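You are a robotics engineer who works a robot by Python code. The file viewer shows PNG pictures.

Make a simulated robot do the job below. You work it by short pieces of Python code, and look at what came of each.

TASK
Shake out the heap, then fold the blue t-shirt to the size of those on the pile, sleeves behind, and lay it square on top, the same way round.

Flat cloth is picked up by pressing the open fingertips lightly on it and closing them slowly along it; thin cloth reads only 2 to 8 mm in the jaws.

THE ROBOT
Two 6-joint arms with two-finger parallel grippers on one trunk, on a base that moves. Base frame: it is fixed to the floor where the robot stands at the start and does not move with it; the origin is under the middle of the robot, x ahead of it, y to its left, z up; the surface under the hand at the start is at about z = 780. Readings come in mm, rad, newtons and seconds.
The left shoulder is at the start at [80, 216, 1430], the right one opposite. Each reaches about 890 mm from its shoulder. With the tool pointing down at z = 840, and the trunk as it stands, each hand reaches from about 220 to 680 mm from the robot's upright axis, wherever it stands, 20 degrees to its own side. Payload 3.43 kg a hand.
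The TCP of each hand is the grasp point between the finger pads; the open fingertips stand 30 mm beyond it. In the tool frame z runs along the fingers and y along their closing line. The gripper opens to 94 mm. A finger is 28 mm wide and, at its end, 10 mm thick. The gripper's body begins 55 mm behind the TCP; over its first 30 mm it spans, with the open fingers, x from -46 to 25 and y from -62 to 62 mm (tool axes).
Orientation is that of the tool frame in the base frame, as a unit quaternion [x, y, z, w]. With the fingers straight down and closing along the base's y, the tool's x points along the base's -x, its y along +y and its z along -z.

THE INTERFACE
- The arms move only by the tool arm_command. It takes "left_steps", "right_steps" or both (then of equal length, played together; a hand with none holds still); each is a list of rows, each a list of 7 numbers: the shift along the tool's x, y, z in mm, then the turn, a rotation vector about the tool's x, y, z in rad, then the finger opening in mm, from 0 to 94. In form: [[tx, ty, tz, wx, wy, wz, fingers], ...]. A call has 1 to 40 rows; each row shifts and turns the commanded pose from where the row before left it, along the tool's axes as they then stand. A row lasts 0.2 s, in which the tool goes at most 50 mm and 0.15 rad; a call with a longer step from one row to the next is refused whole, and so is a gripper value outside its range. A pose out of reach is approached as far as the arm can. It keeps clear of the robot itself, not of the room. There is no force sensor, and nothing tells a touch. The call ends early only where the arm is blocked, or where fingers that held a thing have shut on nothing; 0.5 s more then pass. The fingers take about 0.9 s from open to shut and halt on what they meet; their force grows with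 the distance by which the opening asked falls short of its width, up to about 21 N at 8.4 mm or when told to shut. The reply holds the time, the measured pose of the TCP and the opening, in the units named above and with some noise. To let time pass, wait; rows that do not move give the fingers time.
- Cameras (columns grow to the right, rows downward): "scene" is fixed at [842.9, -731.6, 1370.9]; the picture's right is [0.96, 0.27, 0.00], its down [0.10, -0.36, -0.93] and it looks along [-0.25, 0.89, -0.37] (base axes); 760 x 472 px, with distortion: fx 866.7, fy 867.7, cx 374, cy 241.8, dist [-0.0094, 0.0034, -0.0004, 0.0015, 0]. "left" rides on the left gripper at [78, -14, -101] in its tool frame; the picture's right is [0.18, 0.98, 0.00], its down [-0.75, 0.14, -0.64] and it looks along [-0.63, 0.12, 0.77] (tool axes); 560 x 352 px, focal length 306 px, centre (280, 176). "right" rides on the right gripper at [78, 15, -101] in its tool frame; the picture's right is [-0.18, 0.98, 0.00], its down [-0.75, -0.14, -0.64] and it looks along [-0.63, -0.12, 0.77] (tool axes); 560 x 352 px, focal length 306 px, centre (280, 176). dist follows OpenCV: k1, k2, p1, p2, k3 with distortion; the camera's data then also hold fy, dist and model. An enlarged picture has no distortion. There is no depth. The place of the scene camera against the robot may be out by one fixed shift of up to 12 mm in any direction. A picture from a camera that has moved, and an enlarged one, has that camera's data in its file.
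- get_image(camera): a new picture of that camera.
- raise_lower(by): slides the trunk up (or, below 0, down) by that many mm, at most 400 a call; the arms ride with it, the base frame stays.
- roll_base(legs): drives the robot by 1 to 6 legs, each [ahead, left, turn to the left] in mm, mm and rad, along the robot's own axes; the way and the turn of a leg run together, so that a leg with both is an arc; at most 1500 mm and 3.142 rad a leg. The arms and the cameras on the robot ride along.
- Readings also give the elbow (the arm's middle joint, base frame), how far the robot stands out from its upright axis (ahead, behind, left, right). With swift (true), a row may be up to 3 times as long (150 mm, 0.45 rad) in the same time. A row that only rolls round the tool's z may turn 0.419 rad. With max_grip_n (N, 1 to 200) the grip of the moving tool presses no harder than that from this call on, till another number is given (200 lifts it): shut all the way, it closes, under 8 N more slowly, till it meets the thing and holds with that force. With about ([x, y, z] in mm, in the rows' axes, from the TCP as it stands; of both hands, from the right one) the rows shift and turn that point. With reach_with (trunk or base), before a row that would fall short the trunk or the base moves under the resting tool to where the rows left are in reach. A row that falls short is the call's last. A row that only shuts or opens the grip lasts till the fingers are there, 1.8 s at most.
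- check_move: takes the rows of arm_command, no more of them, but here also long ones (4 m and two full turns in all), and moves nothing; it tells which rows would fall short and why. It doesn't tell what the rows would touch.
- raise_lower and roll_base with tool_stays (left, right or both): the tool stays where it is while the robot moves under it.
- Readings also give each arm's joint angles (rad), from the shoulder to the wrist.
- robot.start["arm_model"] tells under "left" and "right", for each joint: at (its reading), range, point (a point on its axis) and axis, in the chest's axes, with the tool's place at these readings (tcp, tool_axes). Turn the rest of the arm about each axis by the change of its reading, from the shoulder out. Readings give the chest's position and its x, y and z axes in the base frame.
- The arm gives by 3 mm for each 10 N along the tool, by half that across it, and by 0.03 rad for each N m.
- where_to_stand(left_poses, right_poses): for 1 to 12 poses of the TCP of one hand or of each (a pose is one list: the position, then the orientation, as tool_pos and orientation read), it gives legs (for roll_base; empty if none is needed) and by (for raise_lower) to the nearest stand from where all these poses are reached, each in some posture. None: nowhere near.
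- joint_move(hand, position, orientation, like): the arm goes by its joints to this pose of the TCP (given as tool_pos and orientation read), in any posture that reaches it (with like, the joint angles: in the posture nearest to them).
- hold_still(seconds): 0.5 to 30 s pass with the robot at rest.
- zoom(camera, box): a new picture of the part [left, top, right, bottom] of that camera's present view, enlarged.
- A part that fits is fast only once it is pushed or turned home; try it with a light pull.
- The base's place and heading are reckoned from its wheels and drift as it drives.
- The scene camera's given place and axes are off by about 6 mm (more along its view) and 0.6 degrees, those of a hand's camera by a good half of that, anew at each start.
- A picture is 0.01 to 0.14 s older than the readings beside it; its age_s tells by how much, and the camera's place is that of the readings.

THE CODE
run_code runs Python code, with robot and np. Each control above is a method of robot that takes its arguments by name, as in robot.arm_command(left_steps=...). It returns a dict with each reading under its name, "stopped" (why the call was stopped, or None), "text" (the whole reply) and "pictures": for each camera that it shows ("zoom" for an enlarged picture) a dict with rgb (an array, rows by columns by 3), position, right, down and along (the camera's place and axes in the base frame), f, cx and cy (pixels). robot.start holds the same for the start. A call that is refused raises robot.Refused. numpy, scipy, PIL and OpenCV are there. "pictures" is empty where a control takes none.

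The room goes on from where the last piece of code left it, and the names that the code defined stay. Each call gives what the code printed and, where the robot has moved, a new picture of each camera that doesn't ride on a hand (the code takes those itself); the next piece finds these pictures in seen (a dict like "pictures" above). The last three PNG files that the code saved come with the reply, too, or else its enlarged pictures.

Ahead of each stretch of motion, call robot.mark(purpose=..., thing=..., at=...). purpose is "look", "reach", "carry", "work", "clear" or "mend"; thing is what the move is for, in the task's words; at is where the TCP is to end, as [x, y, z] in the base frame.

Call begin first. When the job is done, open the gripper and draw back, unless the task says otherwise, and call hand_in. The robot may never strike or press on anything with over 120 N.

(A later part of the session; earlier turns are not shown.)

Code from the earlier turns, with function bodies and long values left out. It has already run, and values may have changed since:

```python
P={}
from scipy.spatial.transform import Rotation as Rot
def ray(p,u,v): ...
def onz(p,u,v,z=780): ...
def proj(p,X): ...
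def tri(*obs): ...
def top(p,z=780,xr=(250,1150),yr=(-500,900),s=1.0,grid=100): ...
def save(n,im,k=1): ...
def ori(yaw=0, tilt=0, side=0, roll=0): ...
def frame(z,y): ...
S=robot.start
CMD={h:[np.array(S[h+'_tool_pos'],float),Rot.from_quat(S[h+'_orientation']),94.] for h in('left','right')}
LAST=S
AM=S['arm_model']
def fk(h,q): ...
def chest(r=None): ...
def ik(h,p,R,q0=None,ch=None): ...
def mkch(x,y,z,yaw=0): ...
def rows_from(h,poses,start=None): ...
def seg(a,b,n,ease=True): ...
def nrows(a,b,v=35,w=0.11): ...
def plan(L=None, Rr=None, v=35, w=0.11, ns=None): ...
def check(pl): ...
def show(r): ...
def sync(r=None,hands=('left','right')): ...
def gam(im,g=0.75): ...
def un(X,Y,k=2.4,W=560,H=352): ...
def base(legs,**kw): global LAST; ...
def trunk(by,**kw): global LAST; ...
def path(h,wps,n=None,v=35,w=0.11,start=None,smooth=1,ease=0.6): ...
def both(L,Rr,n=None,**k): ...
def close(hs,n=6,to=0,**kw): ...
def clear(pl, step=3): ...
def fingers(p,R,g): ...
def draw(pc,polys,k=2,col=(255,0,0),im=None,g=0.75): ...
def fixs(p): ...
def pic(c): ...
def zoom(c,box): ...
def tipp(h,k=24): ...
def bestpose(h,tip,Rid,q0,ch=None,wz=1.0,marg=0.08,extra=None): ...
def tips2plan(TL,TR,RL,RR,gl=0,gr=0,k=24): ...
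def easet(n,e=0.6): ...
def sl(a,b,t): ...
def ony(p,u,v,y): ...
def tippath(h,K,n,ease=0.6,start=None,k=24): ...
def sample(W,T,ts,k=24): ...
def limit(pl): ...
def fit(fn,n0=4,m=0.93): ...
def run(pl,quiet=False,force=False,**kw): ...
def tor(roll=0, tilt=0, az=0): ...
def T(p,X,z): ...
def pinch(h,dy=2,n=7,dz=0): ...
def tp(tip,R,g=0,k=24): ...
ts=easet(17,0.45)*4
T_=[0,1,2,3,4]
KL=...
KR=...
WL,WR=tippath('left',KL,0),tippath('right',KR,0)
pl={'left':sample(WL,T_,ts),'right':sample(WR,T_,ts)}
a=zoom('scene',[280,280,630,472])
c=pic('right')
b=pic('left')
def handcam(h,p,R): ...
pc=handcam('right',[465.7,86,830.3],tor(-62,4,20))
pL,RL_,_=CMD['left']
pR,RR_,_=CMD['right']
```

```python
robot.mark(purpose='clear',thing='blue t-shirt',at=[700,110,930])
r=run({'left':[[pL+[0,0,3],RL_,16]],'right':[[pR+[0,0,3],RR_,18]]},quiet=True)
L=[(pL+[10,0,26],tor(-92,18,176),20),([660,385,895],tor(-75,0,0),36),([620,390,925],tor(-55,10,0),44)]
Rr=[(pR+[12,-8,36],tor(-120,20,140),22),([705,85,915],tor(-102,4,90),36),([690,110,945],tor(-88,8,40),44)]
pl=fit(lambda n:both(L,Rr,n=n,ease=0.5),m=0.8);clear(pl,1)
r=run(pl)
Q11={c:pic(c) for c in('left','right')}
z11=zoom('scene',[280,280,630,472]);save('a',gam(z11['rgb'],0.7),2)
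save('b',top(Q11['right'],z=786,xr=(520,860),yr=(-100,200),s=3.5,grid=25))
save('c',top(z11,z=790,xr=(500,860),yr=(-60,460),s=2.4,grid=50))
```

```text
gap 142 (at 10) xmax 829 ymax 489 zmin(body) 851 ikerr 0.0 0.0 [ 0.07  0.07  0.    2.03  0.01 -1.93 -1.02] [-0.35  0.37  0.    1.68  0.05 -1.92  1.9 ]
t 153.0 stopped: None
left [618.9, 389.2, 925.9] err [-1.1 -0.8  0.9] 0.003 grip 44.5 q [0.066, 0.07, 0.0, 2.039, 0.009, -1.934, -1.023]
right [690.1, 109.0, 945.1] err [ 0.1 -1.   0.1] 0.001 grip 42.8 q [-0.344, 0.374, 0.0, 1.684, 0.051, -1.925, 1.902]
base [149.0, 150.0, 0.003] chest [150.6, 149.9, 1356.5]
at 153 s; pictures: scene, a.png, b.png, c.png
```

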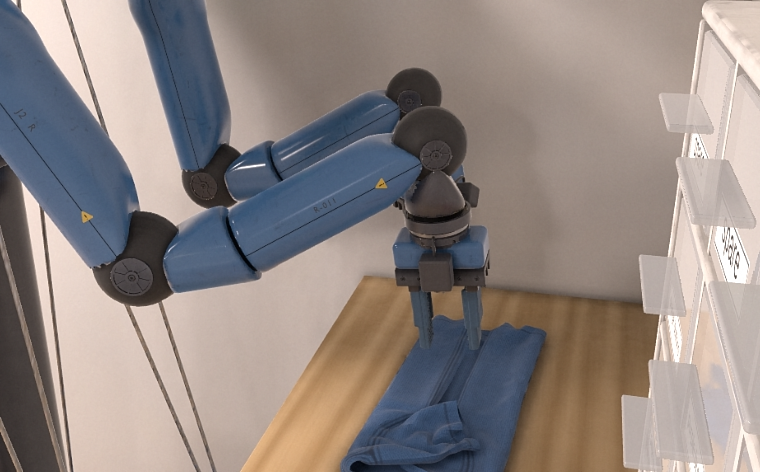

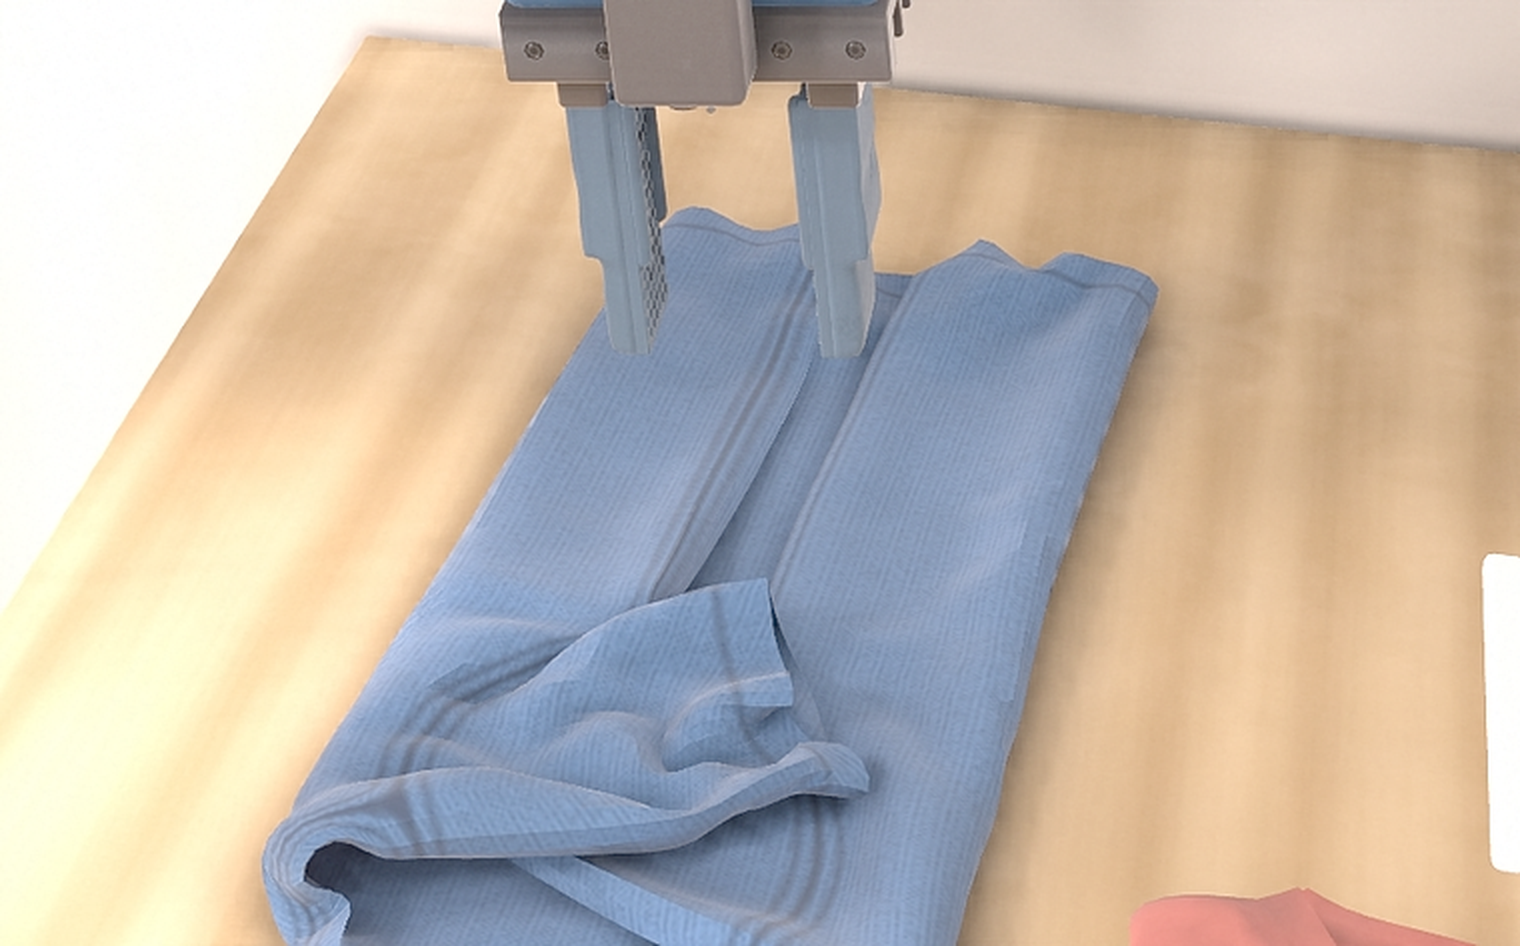

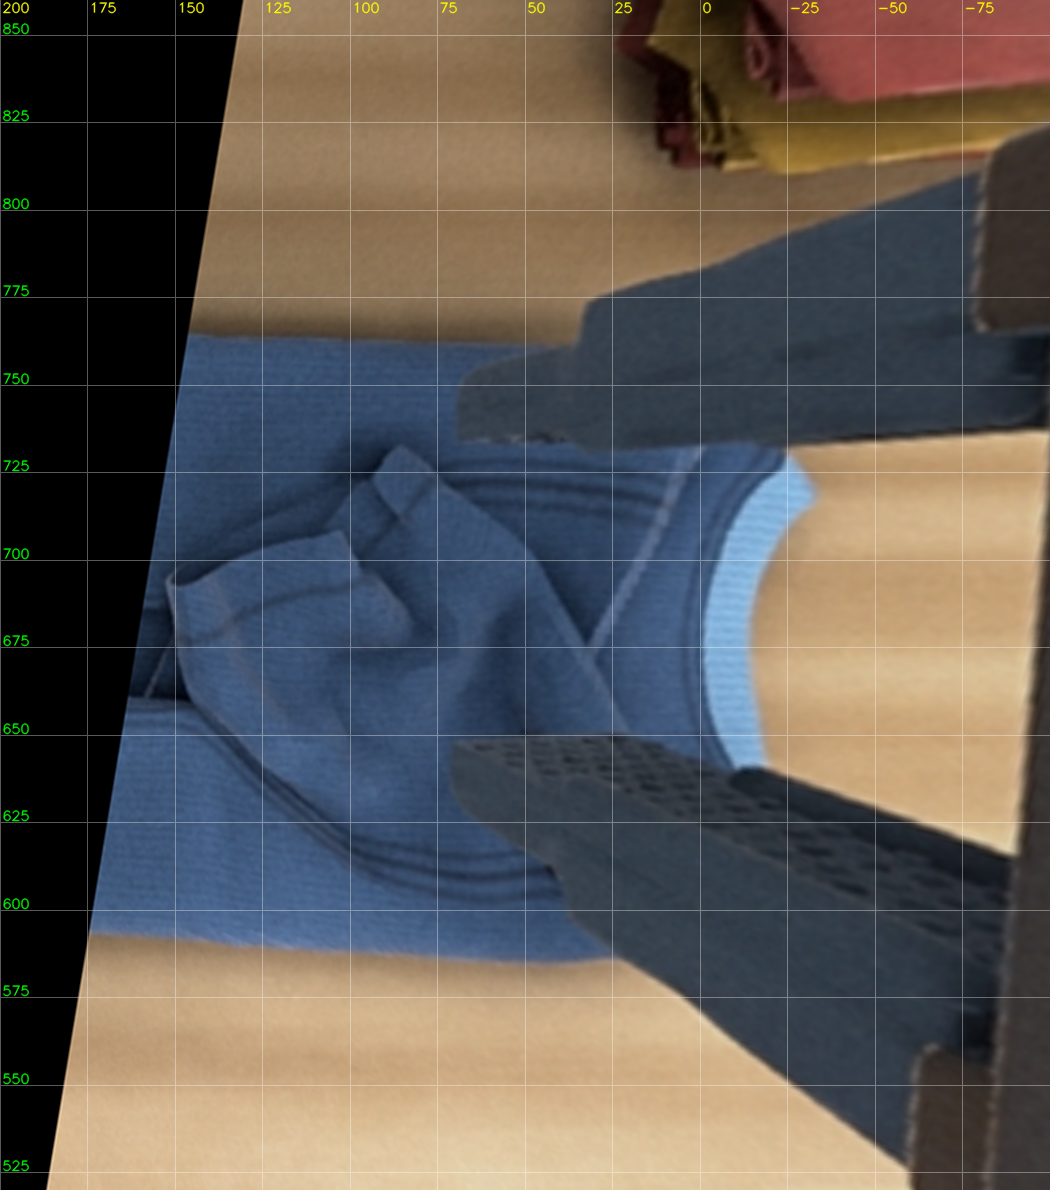

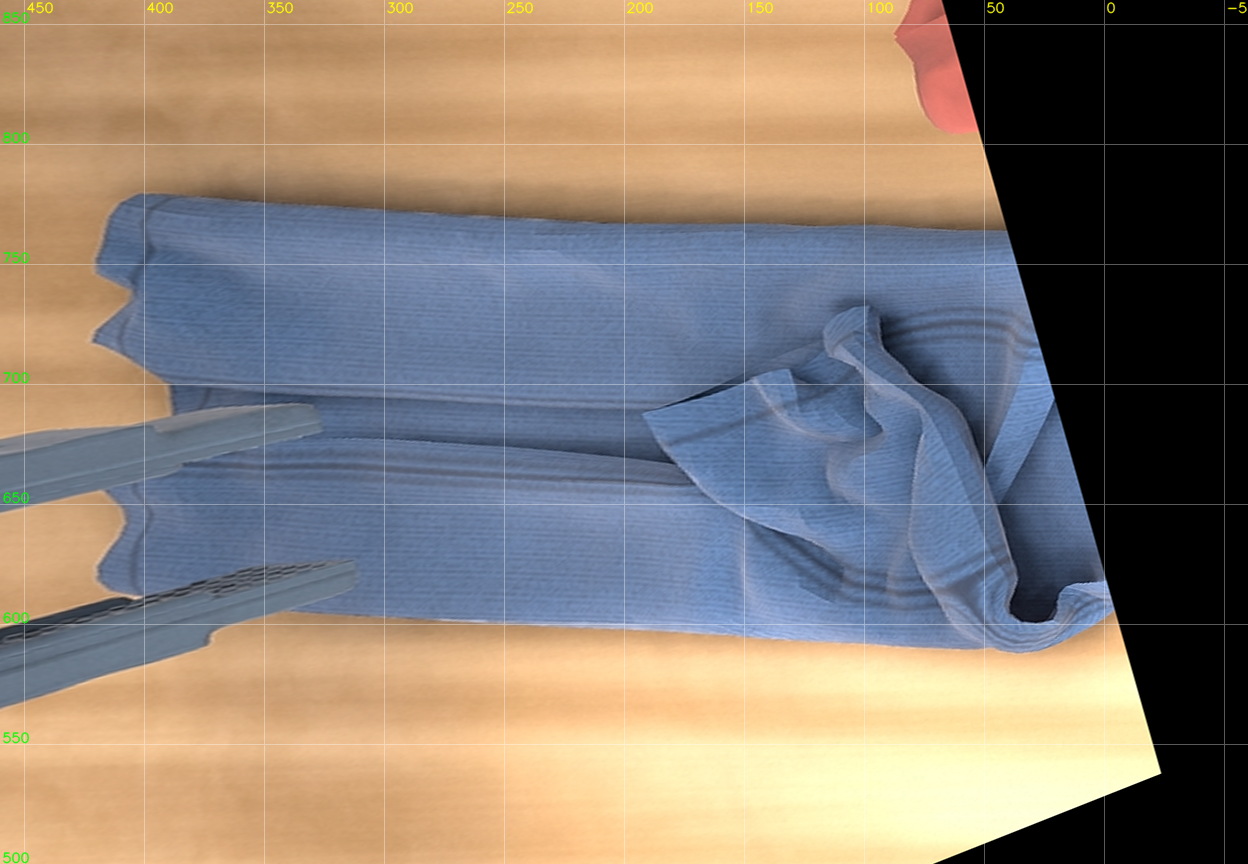

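```python
import inspect
print(CMD)
ps=zoom('scene',[100,100,560,400])
save('s.png',ps['rgb'],1)
```

```text
{'left': [array([620., 390., 925.]), Rotation.from_matrix(array([[-0.56486252,  0.80670728,  0.17364818],
                            [ 0.81915204,  0.57357644,  0.        ],
                            [-0.0996005 ,  0.14224426, -0.98480775]])), 44.0], 'right': [array([690., 110., 945.]), Rotation.from_matrix(array([[-0.03948931,  0.99351613,  0.10661278],
                            [ 0.99553952,  0.02997004,  0.08945874],
                            [ 0.08568352,  0.1096699 , -0.99026807]])), 44.0]}
at 153 s; pictures: s.png.png
```

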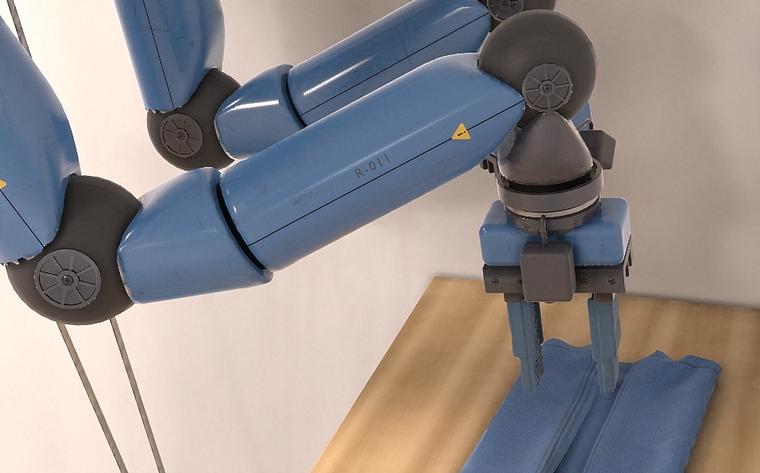

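```python
Q={c:pic(c) for c in ['left','right','scene']}
save('ql',gam(Q['left']['rgb'],0.75)[::-1,::-1].copy(),2.0)
save('qr',gam(Q['right']['rgb'],0.75)[::-1,::-1].copy(),2.0)
save('qs',Q['scene']['rgb'],1.4)
print(LAST['text'])
```

```text
time_s: 153.0
left_tool_pos: [618.9, 389.2, 925.9]
left_orientation: [0.46, 0.884, 0.041, 0.076]
left_grip_width: 44.5
left_joint angles: [0.066, 0.07, 0.0, 2.039, 0.009, -1.934, -1.023]
left_elbow: [292.0, 370.0, 998.0]
right_tool_pos: [690.1, 109.0, 945.1]
right_orientation: [0.693, 0.717, 0.069, 0.007]
right_grip_width: 42.8
right_joint angles: [-0.344, 0.374, 0.0, 1.684, 0.051, -1.925, 1.902]
right_elbow: [387.0, -10.0, 1033.0]
left joints allow a turn about the tool's z of: [1.92, -4.014]
right joints allow a turn about the tool's z of: [1.047, -4.887]
trunk travel left (down, up): [-688.0, 152.0]
robot x, y, heading: [149.0, 150.0, 0.003]
stands out: [580.0, 390.0, 360.0, 360.0]
chest position: [150.6, 149.9, 1356.5]
chest axes: [[1.0, -0.0002, -0.0004], [0.0002, 1.0, 0.0], [0.0004, 0.0, 1.0]]
at 153 s; pictures: ql.png, qr.png, qs.png
```

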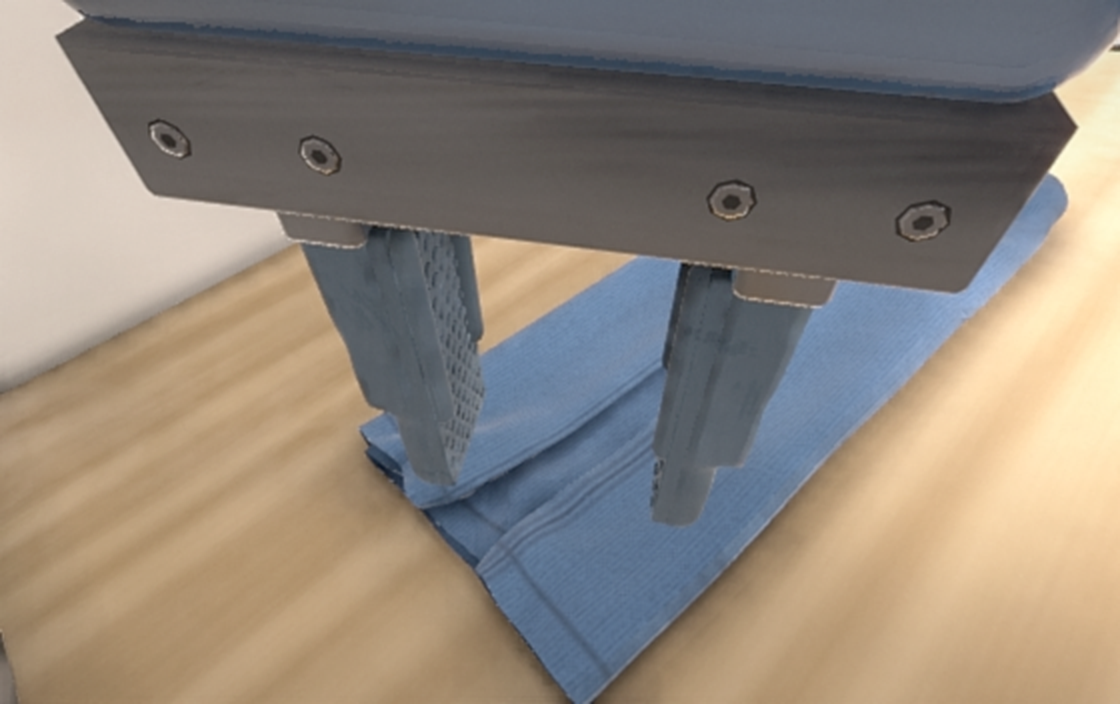

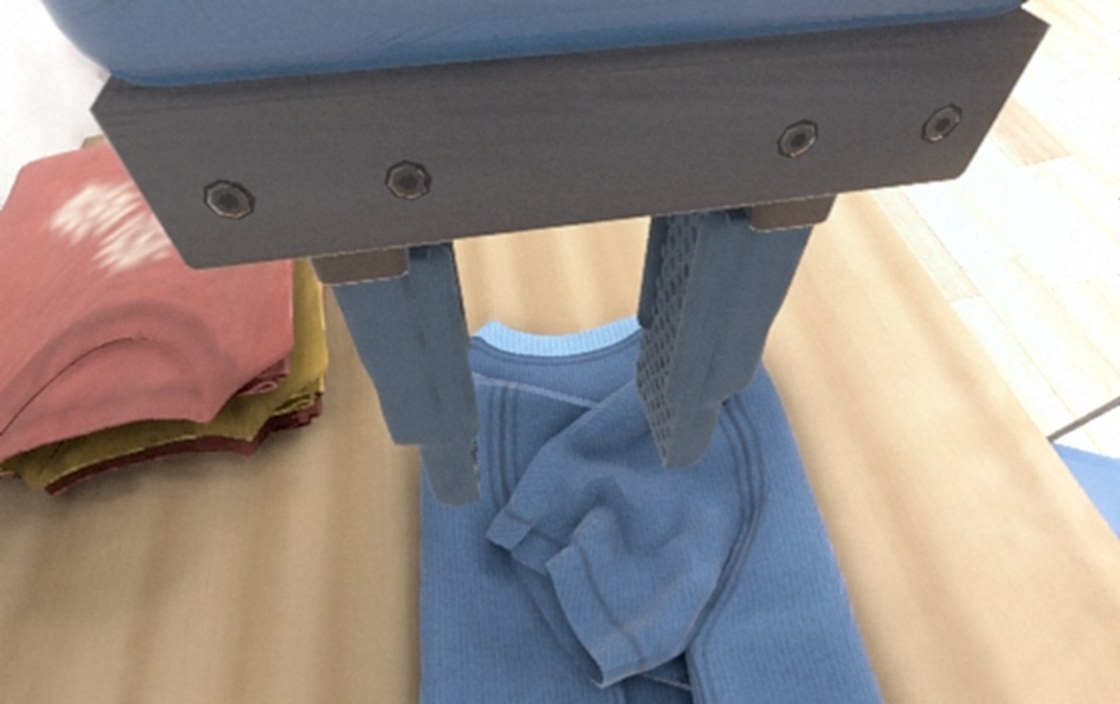

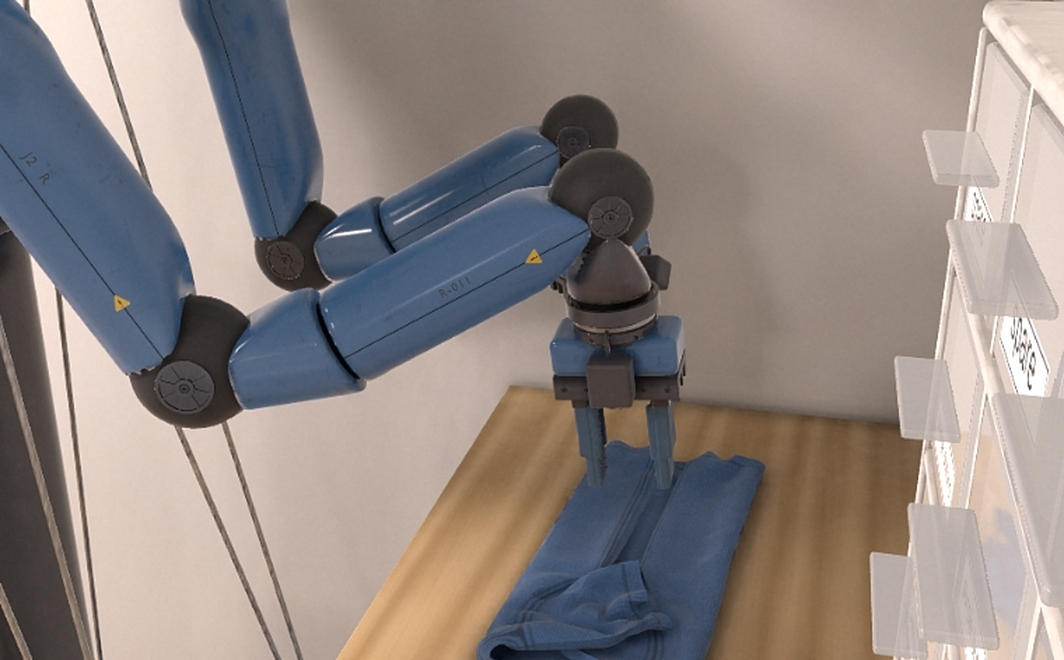

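```python
def lean(roll,fx,fy):
    # fingers lean fx degrees toward +x and fy degrees toward +y
    return tor(roll,np.hypot(fx,fy),np.degrees(np.arctan2(fy,fx)))
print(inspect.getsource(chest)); print(np.round(AM['left']['range'],2))
def gap2(PL,PR,ch,q=None):
    S_={};er={};qq={};wd={}
    for h,(p,R,g) in (('left',PL),('right',PR)):
        qq[h],er[h],pts=ik(h,p,R,None if q is None else q[h],ch);sg=1 if h=='right' else -1
        cam=p+R.apply([85,15*sg,-105]);c_=[pts[1],pts[3],pts[4],pts[5],p+R.apply([0,0,-60])]
        X=[(a*(1-t)+b*t,48) for a,b in zip(c_,c_[1:]) for t in np.linspace(0,1,7)][:-3]
        X+=[(p+R.apply([-10,y,-70]),30) for y in(-38,0,38)]+[(p+R.apply([-35,0,-100]),25),(cam,24),(cam*.5+.5*(p+R.apply([0,0,-135])),12)]
        X+=[(p+R.apply([0,s*(g/2+7),zz]),14) for s in(-1,1) for zz in(-40,-15,16)]
        S_[h]=(np.array([x[0] for x in X]),np.array([x[1] for x in X]));wd[h]=np.linalg.norm(pts[5]-pts[1])
    (A,ra),(B,rb)=S_['left'],S_['right']
    D=np.linalg.norm(A[:,None]-B[None],axis=2)-ra[:,None]-rb[None]
    AB=np.r_[A,B];rr=np.r_[ra,rb];nf=np.r_[np.arange(len(A))<len(A)-6,np.arange(len(B))<len(B)-6]
    return 'gap %4.0f ymax %4.0f xmax %4.0f zmin %4.0f err %.1f %.1f wd %.0f %.0f'%(D.min(),(AB[:,1]+rr).max(),(AB[:,0]+rr).max(),(AB[nf,2]-rr[nf]).min(),er['left'],er['right'],wd['left'],wd['right'])+' '+str(qq['left'].round(2))+' '+str(qq['right'].round(2))
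for cz in (1300,1280):
  ch=mkch(213,165,cz)
  print('chest',cz)
  print('L pinch ',gap2(tp([634,398,782],lean(-3,3,-5),44,30),tp([760,230,850],lean(-3,15,10),44,30),ch))
  print('R pinch ',gap2(tp([634,390,792],lean(-3,32,-3),0,30),tp([756,392,783],lean(-3,8,-4),44,30),ch))
  for (y,z,lx,ly,rx,ry) in [(370,830,38,0,12,5),(300,890,45,0,20,15),(190,930,48,0,25,25),(80,900,45,0,22,35),(10,840,38,0,15,42),(-3,805,32,0,10,45)]:
    s=(392-y)/395
    print((y,z),gap2(tp([634-24*s,y,z],lean(-3,lx,ly),0,30),tp([756-25*s,y,z],lean(-3,rx,ry),0,30),ch))
```

```text
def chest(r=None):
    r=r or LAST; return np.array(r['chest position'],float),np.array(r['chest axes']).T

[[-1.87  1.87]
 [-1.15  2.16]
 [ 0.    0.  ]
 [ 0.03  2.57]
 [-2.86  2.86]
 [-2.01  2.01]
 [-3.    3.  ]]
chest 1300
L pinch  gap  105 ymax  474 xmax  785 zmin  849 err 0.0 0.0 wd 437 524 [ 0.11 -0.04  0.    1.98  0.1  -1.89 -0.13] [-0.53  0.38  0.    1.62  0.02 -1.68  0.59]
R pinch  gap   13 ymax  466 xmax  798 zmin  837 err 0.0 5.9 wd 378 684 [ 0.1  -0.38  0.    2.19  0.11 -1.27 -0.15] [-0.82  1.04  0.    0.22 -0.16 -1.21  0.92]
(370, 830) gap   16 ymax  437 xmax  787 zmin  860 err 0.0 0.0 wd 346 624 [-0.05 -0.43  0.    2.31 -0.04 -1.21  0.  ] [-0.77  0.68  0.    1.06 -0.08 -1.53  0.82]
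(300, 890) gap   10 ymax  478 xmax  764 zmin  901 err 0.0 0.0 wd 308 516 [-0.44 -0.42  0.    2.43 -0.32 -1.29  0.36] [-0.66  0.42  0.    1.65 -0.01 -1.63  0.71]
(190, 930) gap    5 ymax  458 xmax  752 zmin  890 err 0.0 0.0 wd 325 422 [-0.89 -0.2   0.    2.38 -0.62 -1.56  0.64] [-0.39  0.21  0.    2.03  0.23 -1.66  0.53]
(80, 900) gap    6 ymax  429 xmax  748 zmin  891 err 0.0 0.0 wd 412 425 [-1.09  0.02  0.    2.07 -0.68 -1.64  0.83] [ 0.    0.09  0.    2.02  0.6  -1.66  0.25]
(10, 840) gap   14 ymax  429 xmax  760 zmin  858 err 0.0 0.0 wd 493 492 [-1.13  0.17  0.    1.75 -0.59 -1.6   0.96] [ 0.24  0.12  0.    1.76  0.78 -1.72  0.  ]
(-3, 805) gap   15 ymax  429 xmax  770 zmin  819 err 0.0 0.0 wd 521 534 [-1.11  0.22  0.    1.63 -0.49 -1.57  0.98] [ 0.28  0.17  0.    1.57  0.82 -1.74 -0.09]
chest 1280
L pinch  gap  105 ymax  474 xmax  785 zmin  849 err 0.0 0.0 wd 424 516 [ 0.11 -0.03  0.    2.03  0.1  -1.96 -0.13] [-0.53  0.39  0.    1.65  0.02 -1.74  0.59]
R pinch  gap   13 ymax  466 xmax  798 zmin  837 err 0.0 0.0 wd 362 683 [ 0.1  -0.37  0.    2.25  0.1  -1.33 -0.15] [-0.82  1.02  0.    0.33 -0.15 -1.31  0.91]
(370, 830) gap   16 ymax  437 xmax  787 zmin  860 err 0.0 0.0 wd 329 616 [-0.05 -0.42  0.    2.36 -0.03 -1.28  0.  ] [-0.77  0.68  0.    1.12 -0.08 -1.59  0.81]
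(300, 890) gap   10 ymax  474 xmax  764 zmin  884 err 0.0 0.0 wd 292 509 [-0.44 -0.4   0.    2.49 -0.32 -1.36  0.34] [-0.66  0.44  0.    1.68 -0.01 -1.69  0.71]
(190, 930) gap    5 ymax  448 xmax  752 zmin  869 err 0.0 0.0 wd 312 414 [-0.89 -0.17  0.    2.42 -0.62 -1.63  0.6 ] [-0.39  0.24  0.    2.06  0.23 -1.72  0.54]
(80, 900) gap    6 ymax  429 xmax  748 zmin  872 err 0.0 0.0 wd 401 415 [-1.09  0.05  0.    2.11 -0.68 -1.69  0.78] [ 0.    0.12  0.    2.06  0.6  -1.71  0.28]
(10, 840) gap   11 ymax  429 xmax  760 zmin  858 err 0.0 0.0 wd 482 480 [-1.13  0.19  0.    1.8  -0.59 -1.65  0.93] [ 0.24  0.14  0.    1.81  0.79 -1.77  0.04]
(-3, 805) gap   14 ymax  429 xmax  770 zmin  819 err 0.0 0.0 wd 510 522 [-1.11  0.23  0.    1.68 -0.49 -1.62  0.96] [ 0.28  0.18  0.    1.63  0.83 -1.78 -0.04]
at 153 s; pictures: none, as the robot has not moved
```

```python
ch=mkch(213,165,1290)
print('A')
print('L pinch ',gap2(tp([634,398,782],lean(-3,12,-5),44,30),tp([760,230,850],lean(-3,15,10),44,30),ch))
print('R pinch ',gap2(tp([634,390,792],lean(-3,36,-3),0,30),tp([756,392,783],lean(-3,9,-3),44,30),ch))
for (y,z,lx,ly,rx,ry) in [(370,830,38,0,8,5),(300,890,44,0,12,15),(190,925,46,0,14,25),(80,895,42,0,12,35),(10,840,36,0,8,42),(-3,805,32,0,5,45)]:
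    s=(392-y)/395
    print((y,z),gap2(tp([634-24*s,y,z],lean(-3,lx,ly),0,30),tp([756-25*s,y,z],lean(-3,rx,ry),0,30),ch))
print('B')
ch=mkch(213,150,1320)
print('R pinch ',gap2(tp([520,440,860],lean(-120,20,-5),44,30),tp([634,398,782],lean(-3,5,-5),44,30),ch))
print('L pinch ',gap2(tp([752,392,783],lean(-163,3,-5),44,30),tp([634,390,795],lean(-3,5,35),0,30),ch))
for (y,z,lx,ly,rx,ry,ro,by) in [(370,830,5,3,8,42,-165,150),(300,890,12,12,15,50,-172,150),(190,925,15,18,20,55,-180,150),(80,925,15,18,20,55,-180,40),(10,840,10,25,20,55,-183,40),(-3,805,8,25,20,55,-183,40)]:
    s=(392-y)/395;ch=mkch(213,by,1320)
    print((y,z),gap2(tp([756-25*s,y,z],lean(ro,lx,ly),0,30),tp([634-24*s,y,z],lean(-3,rx,ry),0,30),ch,{'left':[0,0,0,2,0,-1.7,-2.8],'right':[0,0,0,2,0,-1.7,0]}))
```

```text
A
L pinch  gap  107 ymax  474 xmax  785 zmin  849 err 0.0 0.0 wd 406 520 [ 0.13 -0.14  0.    2.09  0.11 -1.76 -0.15] [-0.53  0.39  0.    1.64  0.02 -1.71  0.59]
R pinch  gap   18 ymax  465 xmax  795 zmin  827 err 0.0 0.0 wd 370 682 [ 0.1  -0.42  0.    2.22  0.12 -1.19 -0.16] [-0.82  0.98  0.    0.38 -0.16 -1.29  0.91]
(370, 830) gap   24 ymax  437 xmax  796 zmin  860 err 0.0 0.0 wd 338 630 [-0.05 -0.43  0.    2.34 -0.04 -1.25  0.  ] [-0.75  0.72  0.    1.02 -0.03 -1.58  0.8 ]
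(300, 890) gap   28 ymax  474 xmax  783 zmin  894 err 0.0 0.0 wd 299 533 [-0.44 -0.4   0.    2.46 -0.31 -1.35  0.34] [-0.62  0.5   0.    1.58  0.09 -1.75  0.7 ]
(190, 925) gap   26 ymax  449 xmax  772 zmin  879 err 0.0 0.0 wd 320 449 [-0.87 -0.18  0.    2.39 -0.58 -1.62  0.61] [-0.35  0.33  0.    1.93  0.33 -1.85  0.56]
(80, 895) gap   18 ymax  429 xmax  770 zmin  882 err 0.0 0.0 wd 408 449 [-1.07  0.05  0.    2.09 -0.63 -1.7   0.79] [ 0.01  0.21  0.    1.93  0.63 -1.84  0.31]
(10, 840) gap    9 ymax  429 xmax  775 zmin  859 err 0.0 0.0 wd 487 504 [-1.12  0.19  0.    1.78 -0.56 -1.65  0.93] [ 0.23  0.2   0.    1.71  0.78 -1.84  0.07]
(-3, 805) gap   13 ymax  429 xmax  781 zmin  819 err 0.0 0.0 wd 516 541 [-1.11  0.22  0.    1.65 -0.49 -1.6   0.97] [ 0.27  0.23  0.    1.54  0.81 -1.82 -0.03]
B
R pinch  gap  -26 ymax  557 xmax  682 zmin  849 err 0.0 0.0 wd 297 656 [ 0.57 -0.46  0.    2.47  0.26 -1.75 -2.58] [-0.99  0.72  0.    0.79 -0.12 -1.54  1.04]
L pinch  gap   12 ymax  467 xmax  846 zmin  825 err 0.0 0.0 wd 542 564 [ 0.1   0.27  0.    1.53  0.09 -1.76 -2.93] [-0.78  0.28  0.    1.42  0.38 -1.21  0.79]
(370, 830) gap   10 ymax  429 xmax  845 zmin  849 err 0.0 0.0 wd 511 524 [-0.02  0.27  0.    1.68 -0.06 -1.86 -2.88] [-0.73  0.17  0.    1.62  0.46 -1.19  0.75]
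(300, 890) gap   -3 ymax  414 xmax  826 zmin  894 err 0.0 0.0 wd 472 444 [-0.27  0.27  0.    1.84 -0.28 -1.95 -2.86] [-0.59 -0.02  0.    1.95  0.57 -1.21  0.64]
(190, 925) gap   -3 ymax  414 xmax  814 zmin  910 err 8.0 0.0 wd 498 383 [-0.56  0.39  0.    1.73 -0.46 -2.01 -2.8 ] [-0.25 -0.21  0.    2.18  0.81 -1.33  0.38]
(80, 925) gap   -3 ymax  304 xmax  807 zmin  911 err 10.8 0.0 wd 492 379 [-0.57  0.37  0.    1.76 -0.46 -2.01 -2.8 ] [-0.26 -0.22  0.    2.19  0.81 -1.32  0.38]
(10, 840) gap   31 ymax  304 xmax  817 zmin  834 err 0.0 0.0 wd 593 436 [-0.71  0.51  0.    1.26 -0.47 -1.9  -2.61] [ 0.01 -0.3   0.    1.98  0.97 -1.35 -0.01]
(-3, 805) gap   42 ymax  304 xmax  821 zmin  799 err 0.0 0.0 wd 621 465 [-0.72  0.55  0.    1.08 -0.43 -1.81 -2.54] [ 0.06 -0.29  0.    1.87  1.   -1.33 -0.14]
at 153 s; pictures: none, as the robot has not moved
```

```python
robot.mark(purpose='reach',thing='hem of the blue t-shirt',at=[630,398,812])
r=base([[62,15,0]])
r=trunk(-66)
print(r['robot x, y, heading'],r['chest position'],CMD['left'][0],CMD['right'][0])
Q12={c:pic(c) for c in ['left','right']}
z12=zoom('scene',[380,270,600,406])
save('ql',gam(Q12['left']['rgb'],0.75)[::-1,::-1].copy(),2.4)
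save('zs',gam(z12['rgb'],0.7),1.6)
```

```text
t 154.8 stopped: None
left [681.9, 405.3, 925.7] err [0. 0. 0.] 0.0 grip 44.5 q [0.066, 0.07, 0.0, 2.037, 0.009, -1.936, -1.023]
right [753.3, 125.0, 945.0] err [0. 0. 0.] 0.0 grip 42.8 q [-0.344, 0.374, 0.0, 1.682, 0.051, -1.925, 1.902]
base [213.6, 165.8, -0.003] chest [213.8, 165.7, 1356.5]
[580.0, 380.0, 350.0, 350.0]
t 156.2 stopped: None
left [681.7, 405.2, 860.4] err [0. 0. 0.] 0.0 grip 44.5 q [0.066, 0.07, 0.0, 2.039, 0.009, -1.937, -1.023]
right [753.1, 124.9, 880.1] err [0. 0. 0.] 0.0 grip 42.8 q [-0.344, 0.375, 0.0, 1.684, 0.051, -1.927, 1.902]
base [213.4, 165.7, -0.003] chest [213.2, 165.6, 1290.4]
[213.4, 165.7, -0.003] [213.2, 165.6, 1290.4] [681.7 405.2 860.4] [753.1 124.9 880.1]
at 156 s; pictures: scene, ql.png, zs.png
```

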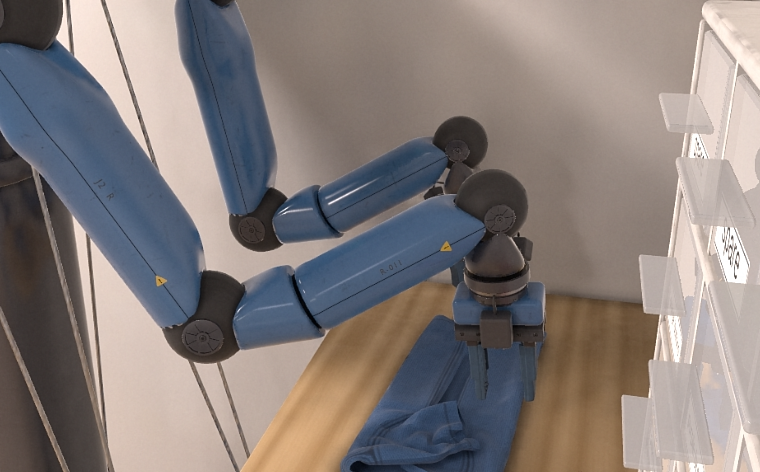

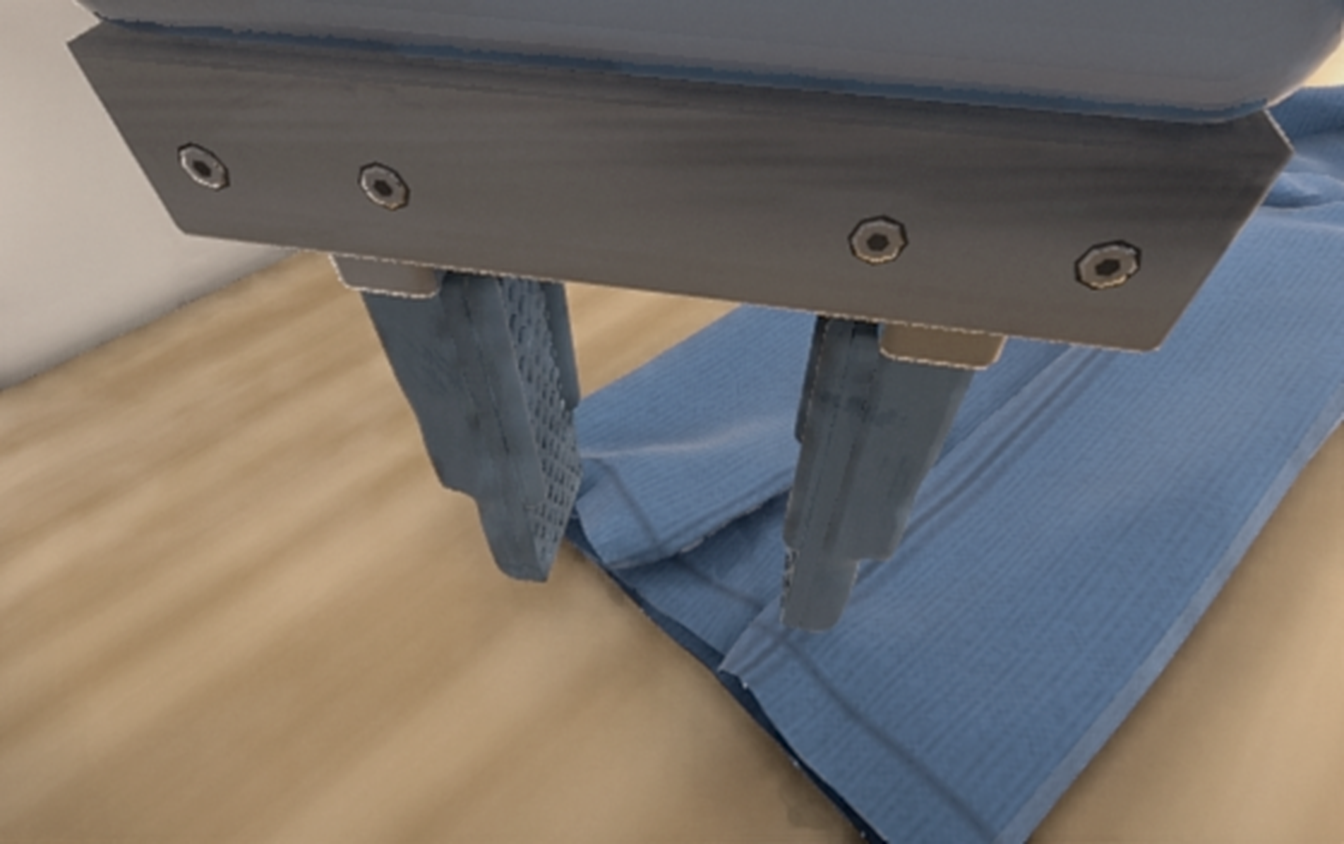

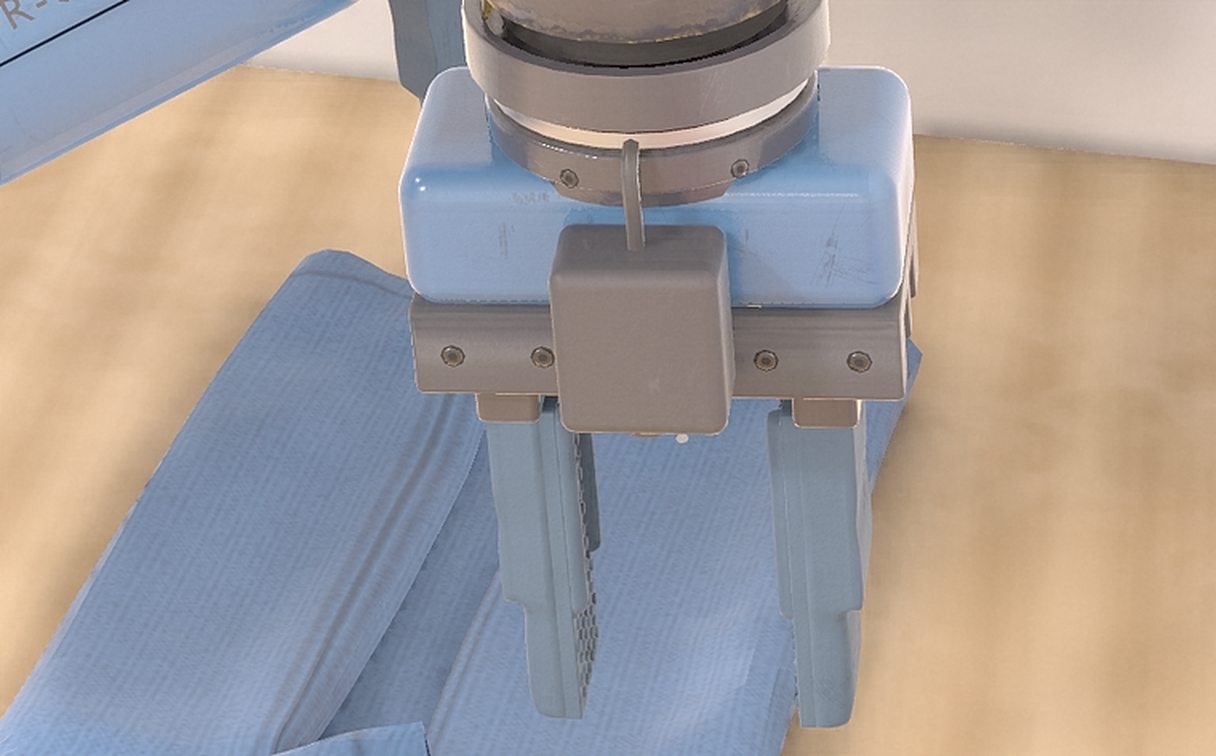

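```python
a,b=Q['left'],Q12['left']
print('near flap corner',tri((a,*un(478,572,2.0)),(b,*un(722,668))))
print('far flap corner',tri((a,*un(412,505,2.0)),(b,*un(607,565))))
for nm,(X,Y),z in [('bottom hem',(865,842),782),('bottom hem',(795,765),782),('bottom hem',(720,675),782),('bottom hem',(640,605),782),('bottom hem',(565,540),782),('near edge',(1028,842),784),('near edge',(1200,600),784),('near edge',(1340,425),784)]:
    print(nm,onz(b,*un(X,Y),z).round(0))
im=np.hstack([gam(top(a,786,(570,810),(320,450),4,10),0.75),gam(top(b,786,(570,810),(320,450),4,10),0.75)])
save('t',im)
```

```text
near flap corner (array([678.50921497, 404.34349419, 781.58403682]), [0.9477059481501168, 0.9477059481500358])
far flap corner (array([713.79646305, 408.39343875, 798.36373818]), [0.03671189494240383, 0.03671189494228814])
bottom hem [631. 412. 782.]
bottom hem [651. 410. 782.]
bottom hem [678. 405. 782.]
bottom hem [708. 405. 782.]
bottom hem [742. 405. 782.]
near edge [608. 391. 784.]
near edge [605. 314. 784.]
near edge [598. 230. 784.]
at 156 s; pictures: t.png
```

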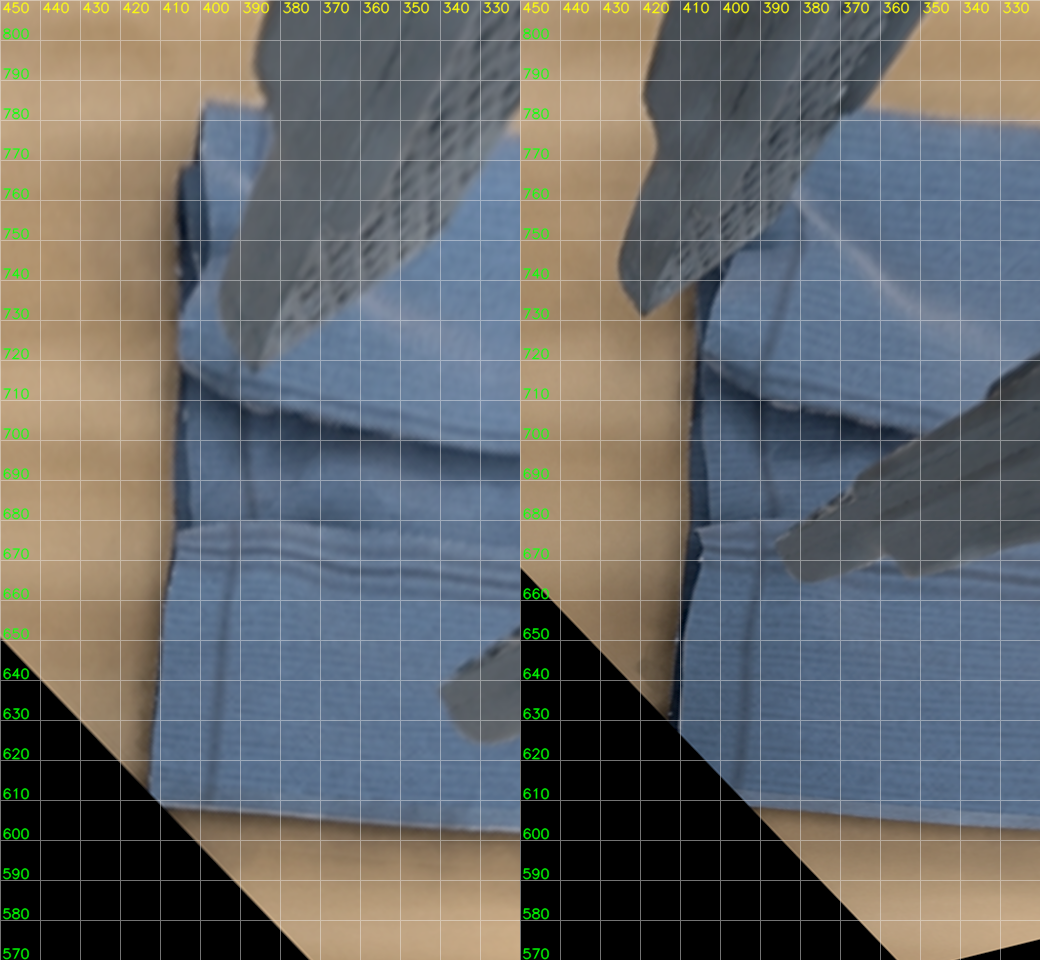

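```python
RL=lean(-4,10,-3);RR=lean(-2,12,3)
def mk(n):
    W=tippath('left',[tp([638,406,806],RL,44,30),tp([636,406,784],RL,44,30)],0)
    L=sample(W,[0,0.72,1],easet(n,0.6))
    return {'left':L,'right':path('right',[tp([762,235,842],RR,44,30)],n=n)}
pl=fit(mk,m=0.93);clear(pl);check(pl)
robot.mark(purpose='reach',thing='hem of the blue t-shirt',at=list(map(float,pl['left'][-1][0].round())))
r=run(pl)
Q13={c:pic(c) for c in ['left','right']}
save('ql',gam(Q13['left']['rgb'],0.75)[::-1,::-1].copy(),2.0)
save('qr',gam(Q13['right']['rgb'],0.75)[::-1,::-1].copy(),2.0)
```

```text
gap 89 (at 9) xmax 814 ymax 488 zmin(body) 853 ikerr 0.0 0.0 [ 0.12 -0.11  0.    2.08  0.07 -1.8  -0.17] [-0.58  0.46  0.    1.51 -0.07 -1.76  0.59]
15 rows; every row is in reach
t 159.6 stopped: None
left [630.7, 407.4, 814.2] err [-0.1 -0.2  0.7] 0.005 grip 44.5 q [0.119, -0.106, 0.0, 2.079, 0.07, -1.805, -0.166]
right [754.7, 234.0, 870.2] err [-1.1  0.6 -1.1] 0.006 grip 42.8 q [-0.578, 0.461, 0.0, 1.508, -0.073, -1.766, 0.592]
base [213.4, 165.7, -0.003] chest [212.9, 165.5, 1290.5]
at 160 s; pictures: scene, ql.png, qr.png
```

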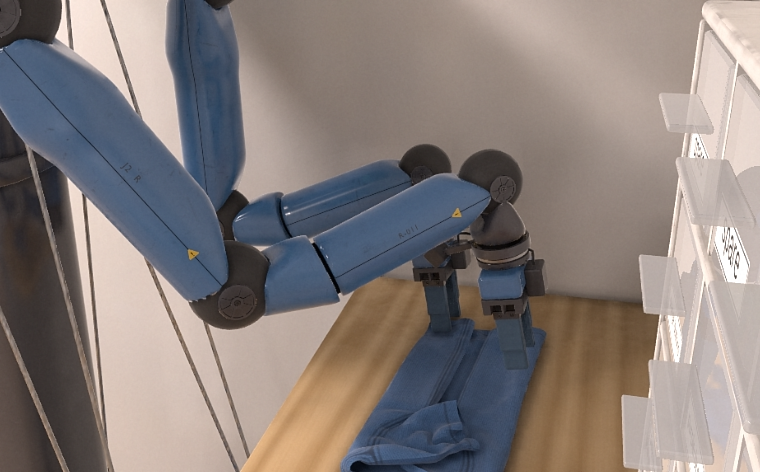

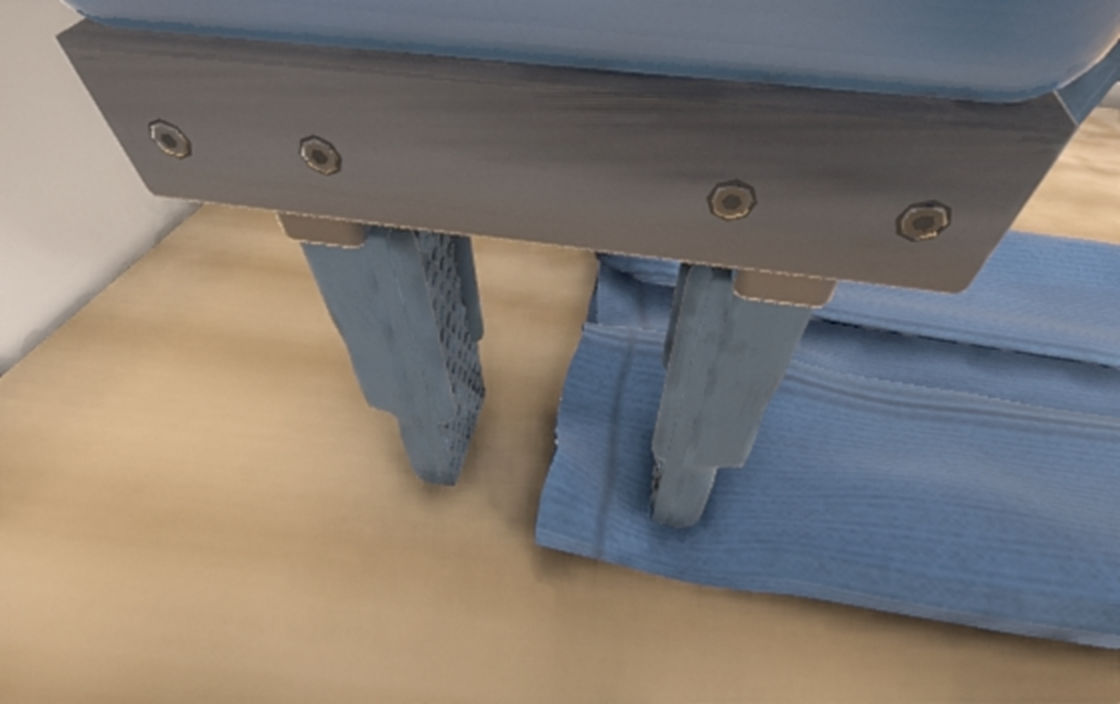

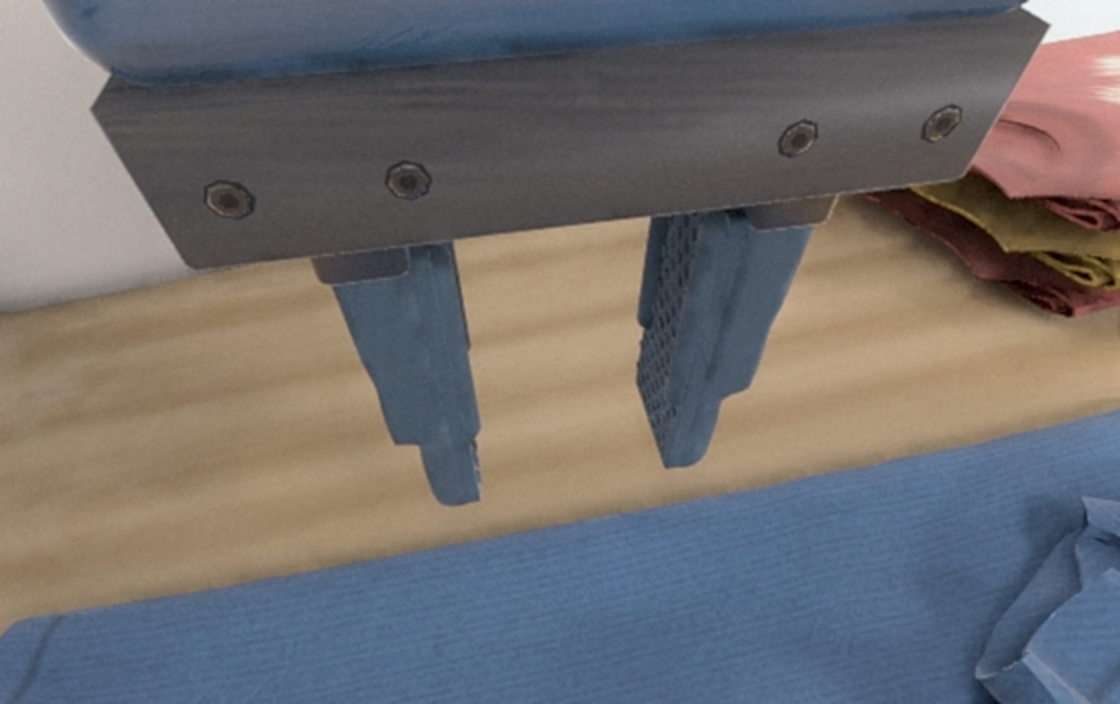

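```python
robot.mark(purpose='work',thing='pinch the hem of the blue t-shirt',at=[631,398,812])
r=run({'left':pinch('left',dy=-9,n=7,dz=-2.0)})
Q14={c:pic(c) for c in ['left']}
save('ql',gam(Q14['left']['rgb'],0.75)[::-1,::-1].copy(),2.0)
z14=zoom('scene',[400,280,560,380]);save('zs',gam(z14['rgb'],0.7),1.4)
```

```text
t 161.7 stopped: None
left [629.7, 398.2, 814.2] err [-0.4 -0.4  2.3] 0.006 grip 3.1 q [0.091, -0.115, 0.0, 2.086, 0.066, -1.798, -0.136]
right [754.5, 233.5, 870.3] err [-1.3  0.1 -1. ] 0.007 grip 42.8 q [-0.578, 0.459, 0.0, 1.508, -0.073, -1.766, 0.593]
base [213.4, 165.8, -0.003] chest [212.6, 165.3, 1290.4]
at 162 s; pictures: scene, ql.png, zs.png
```

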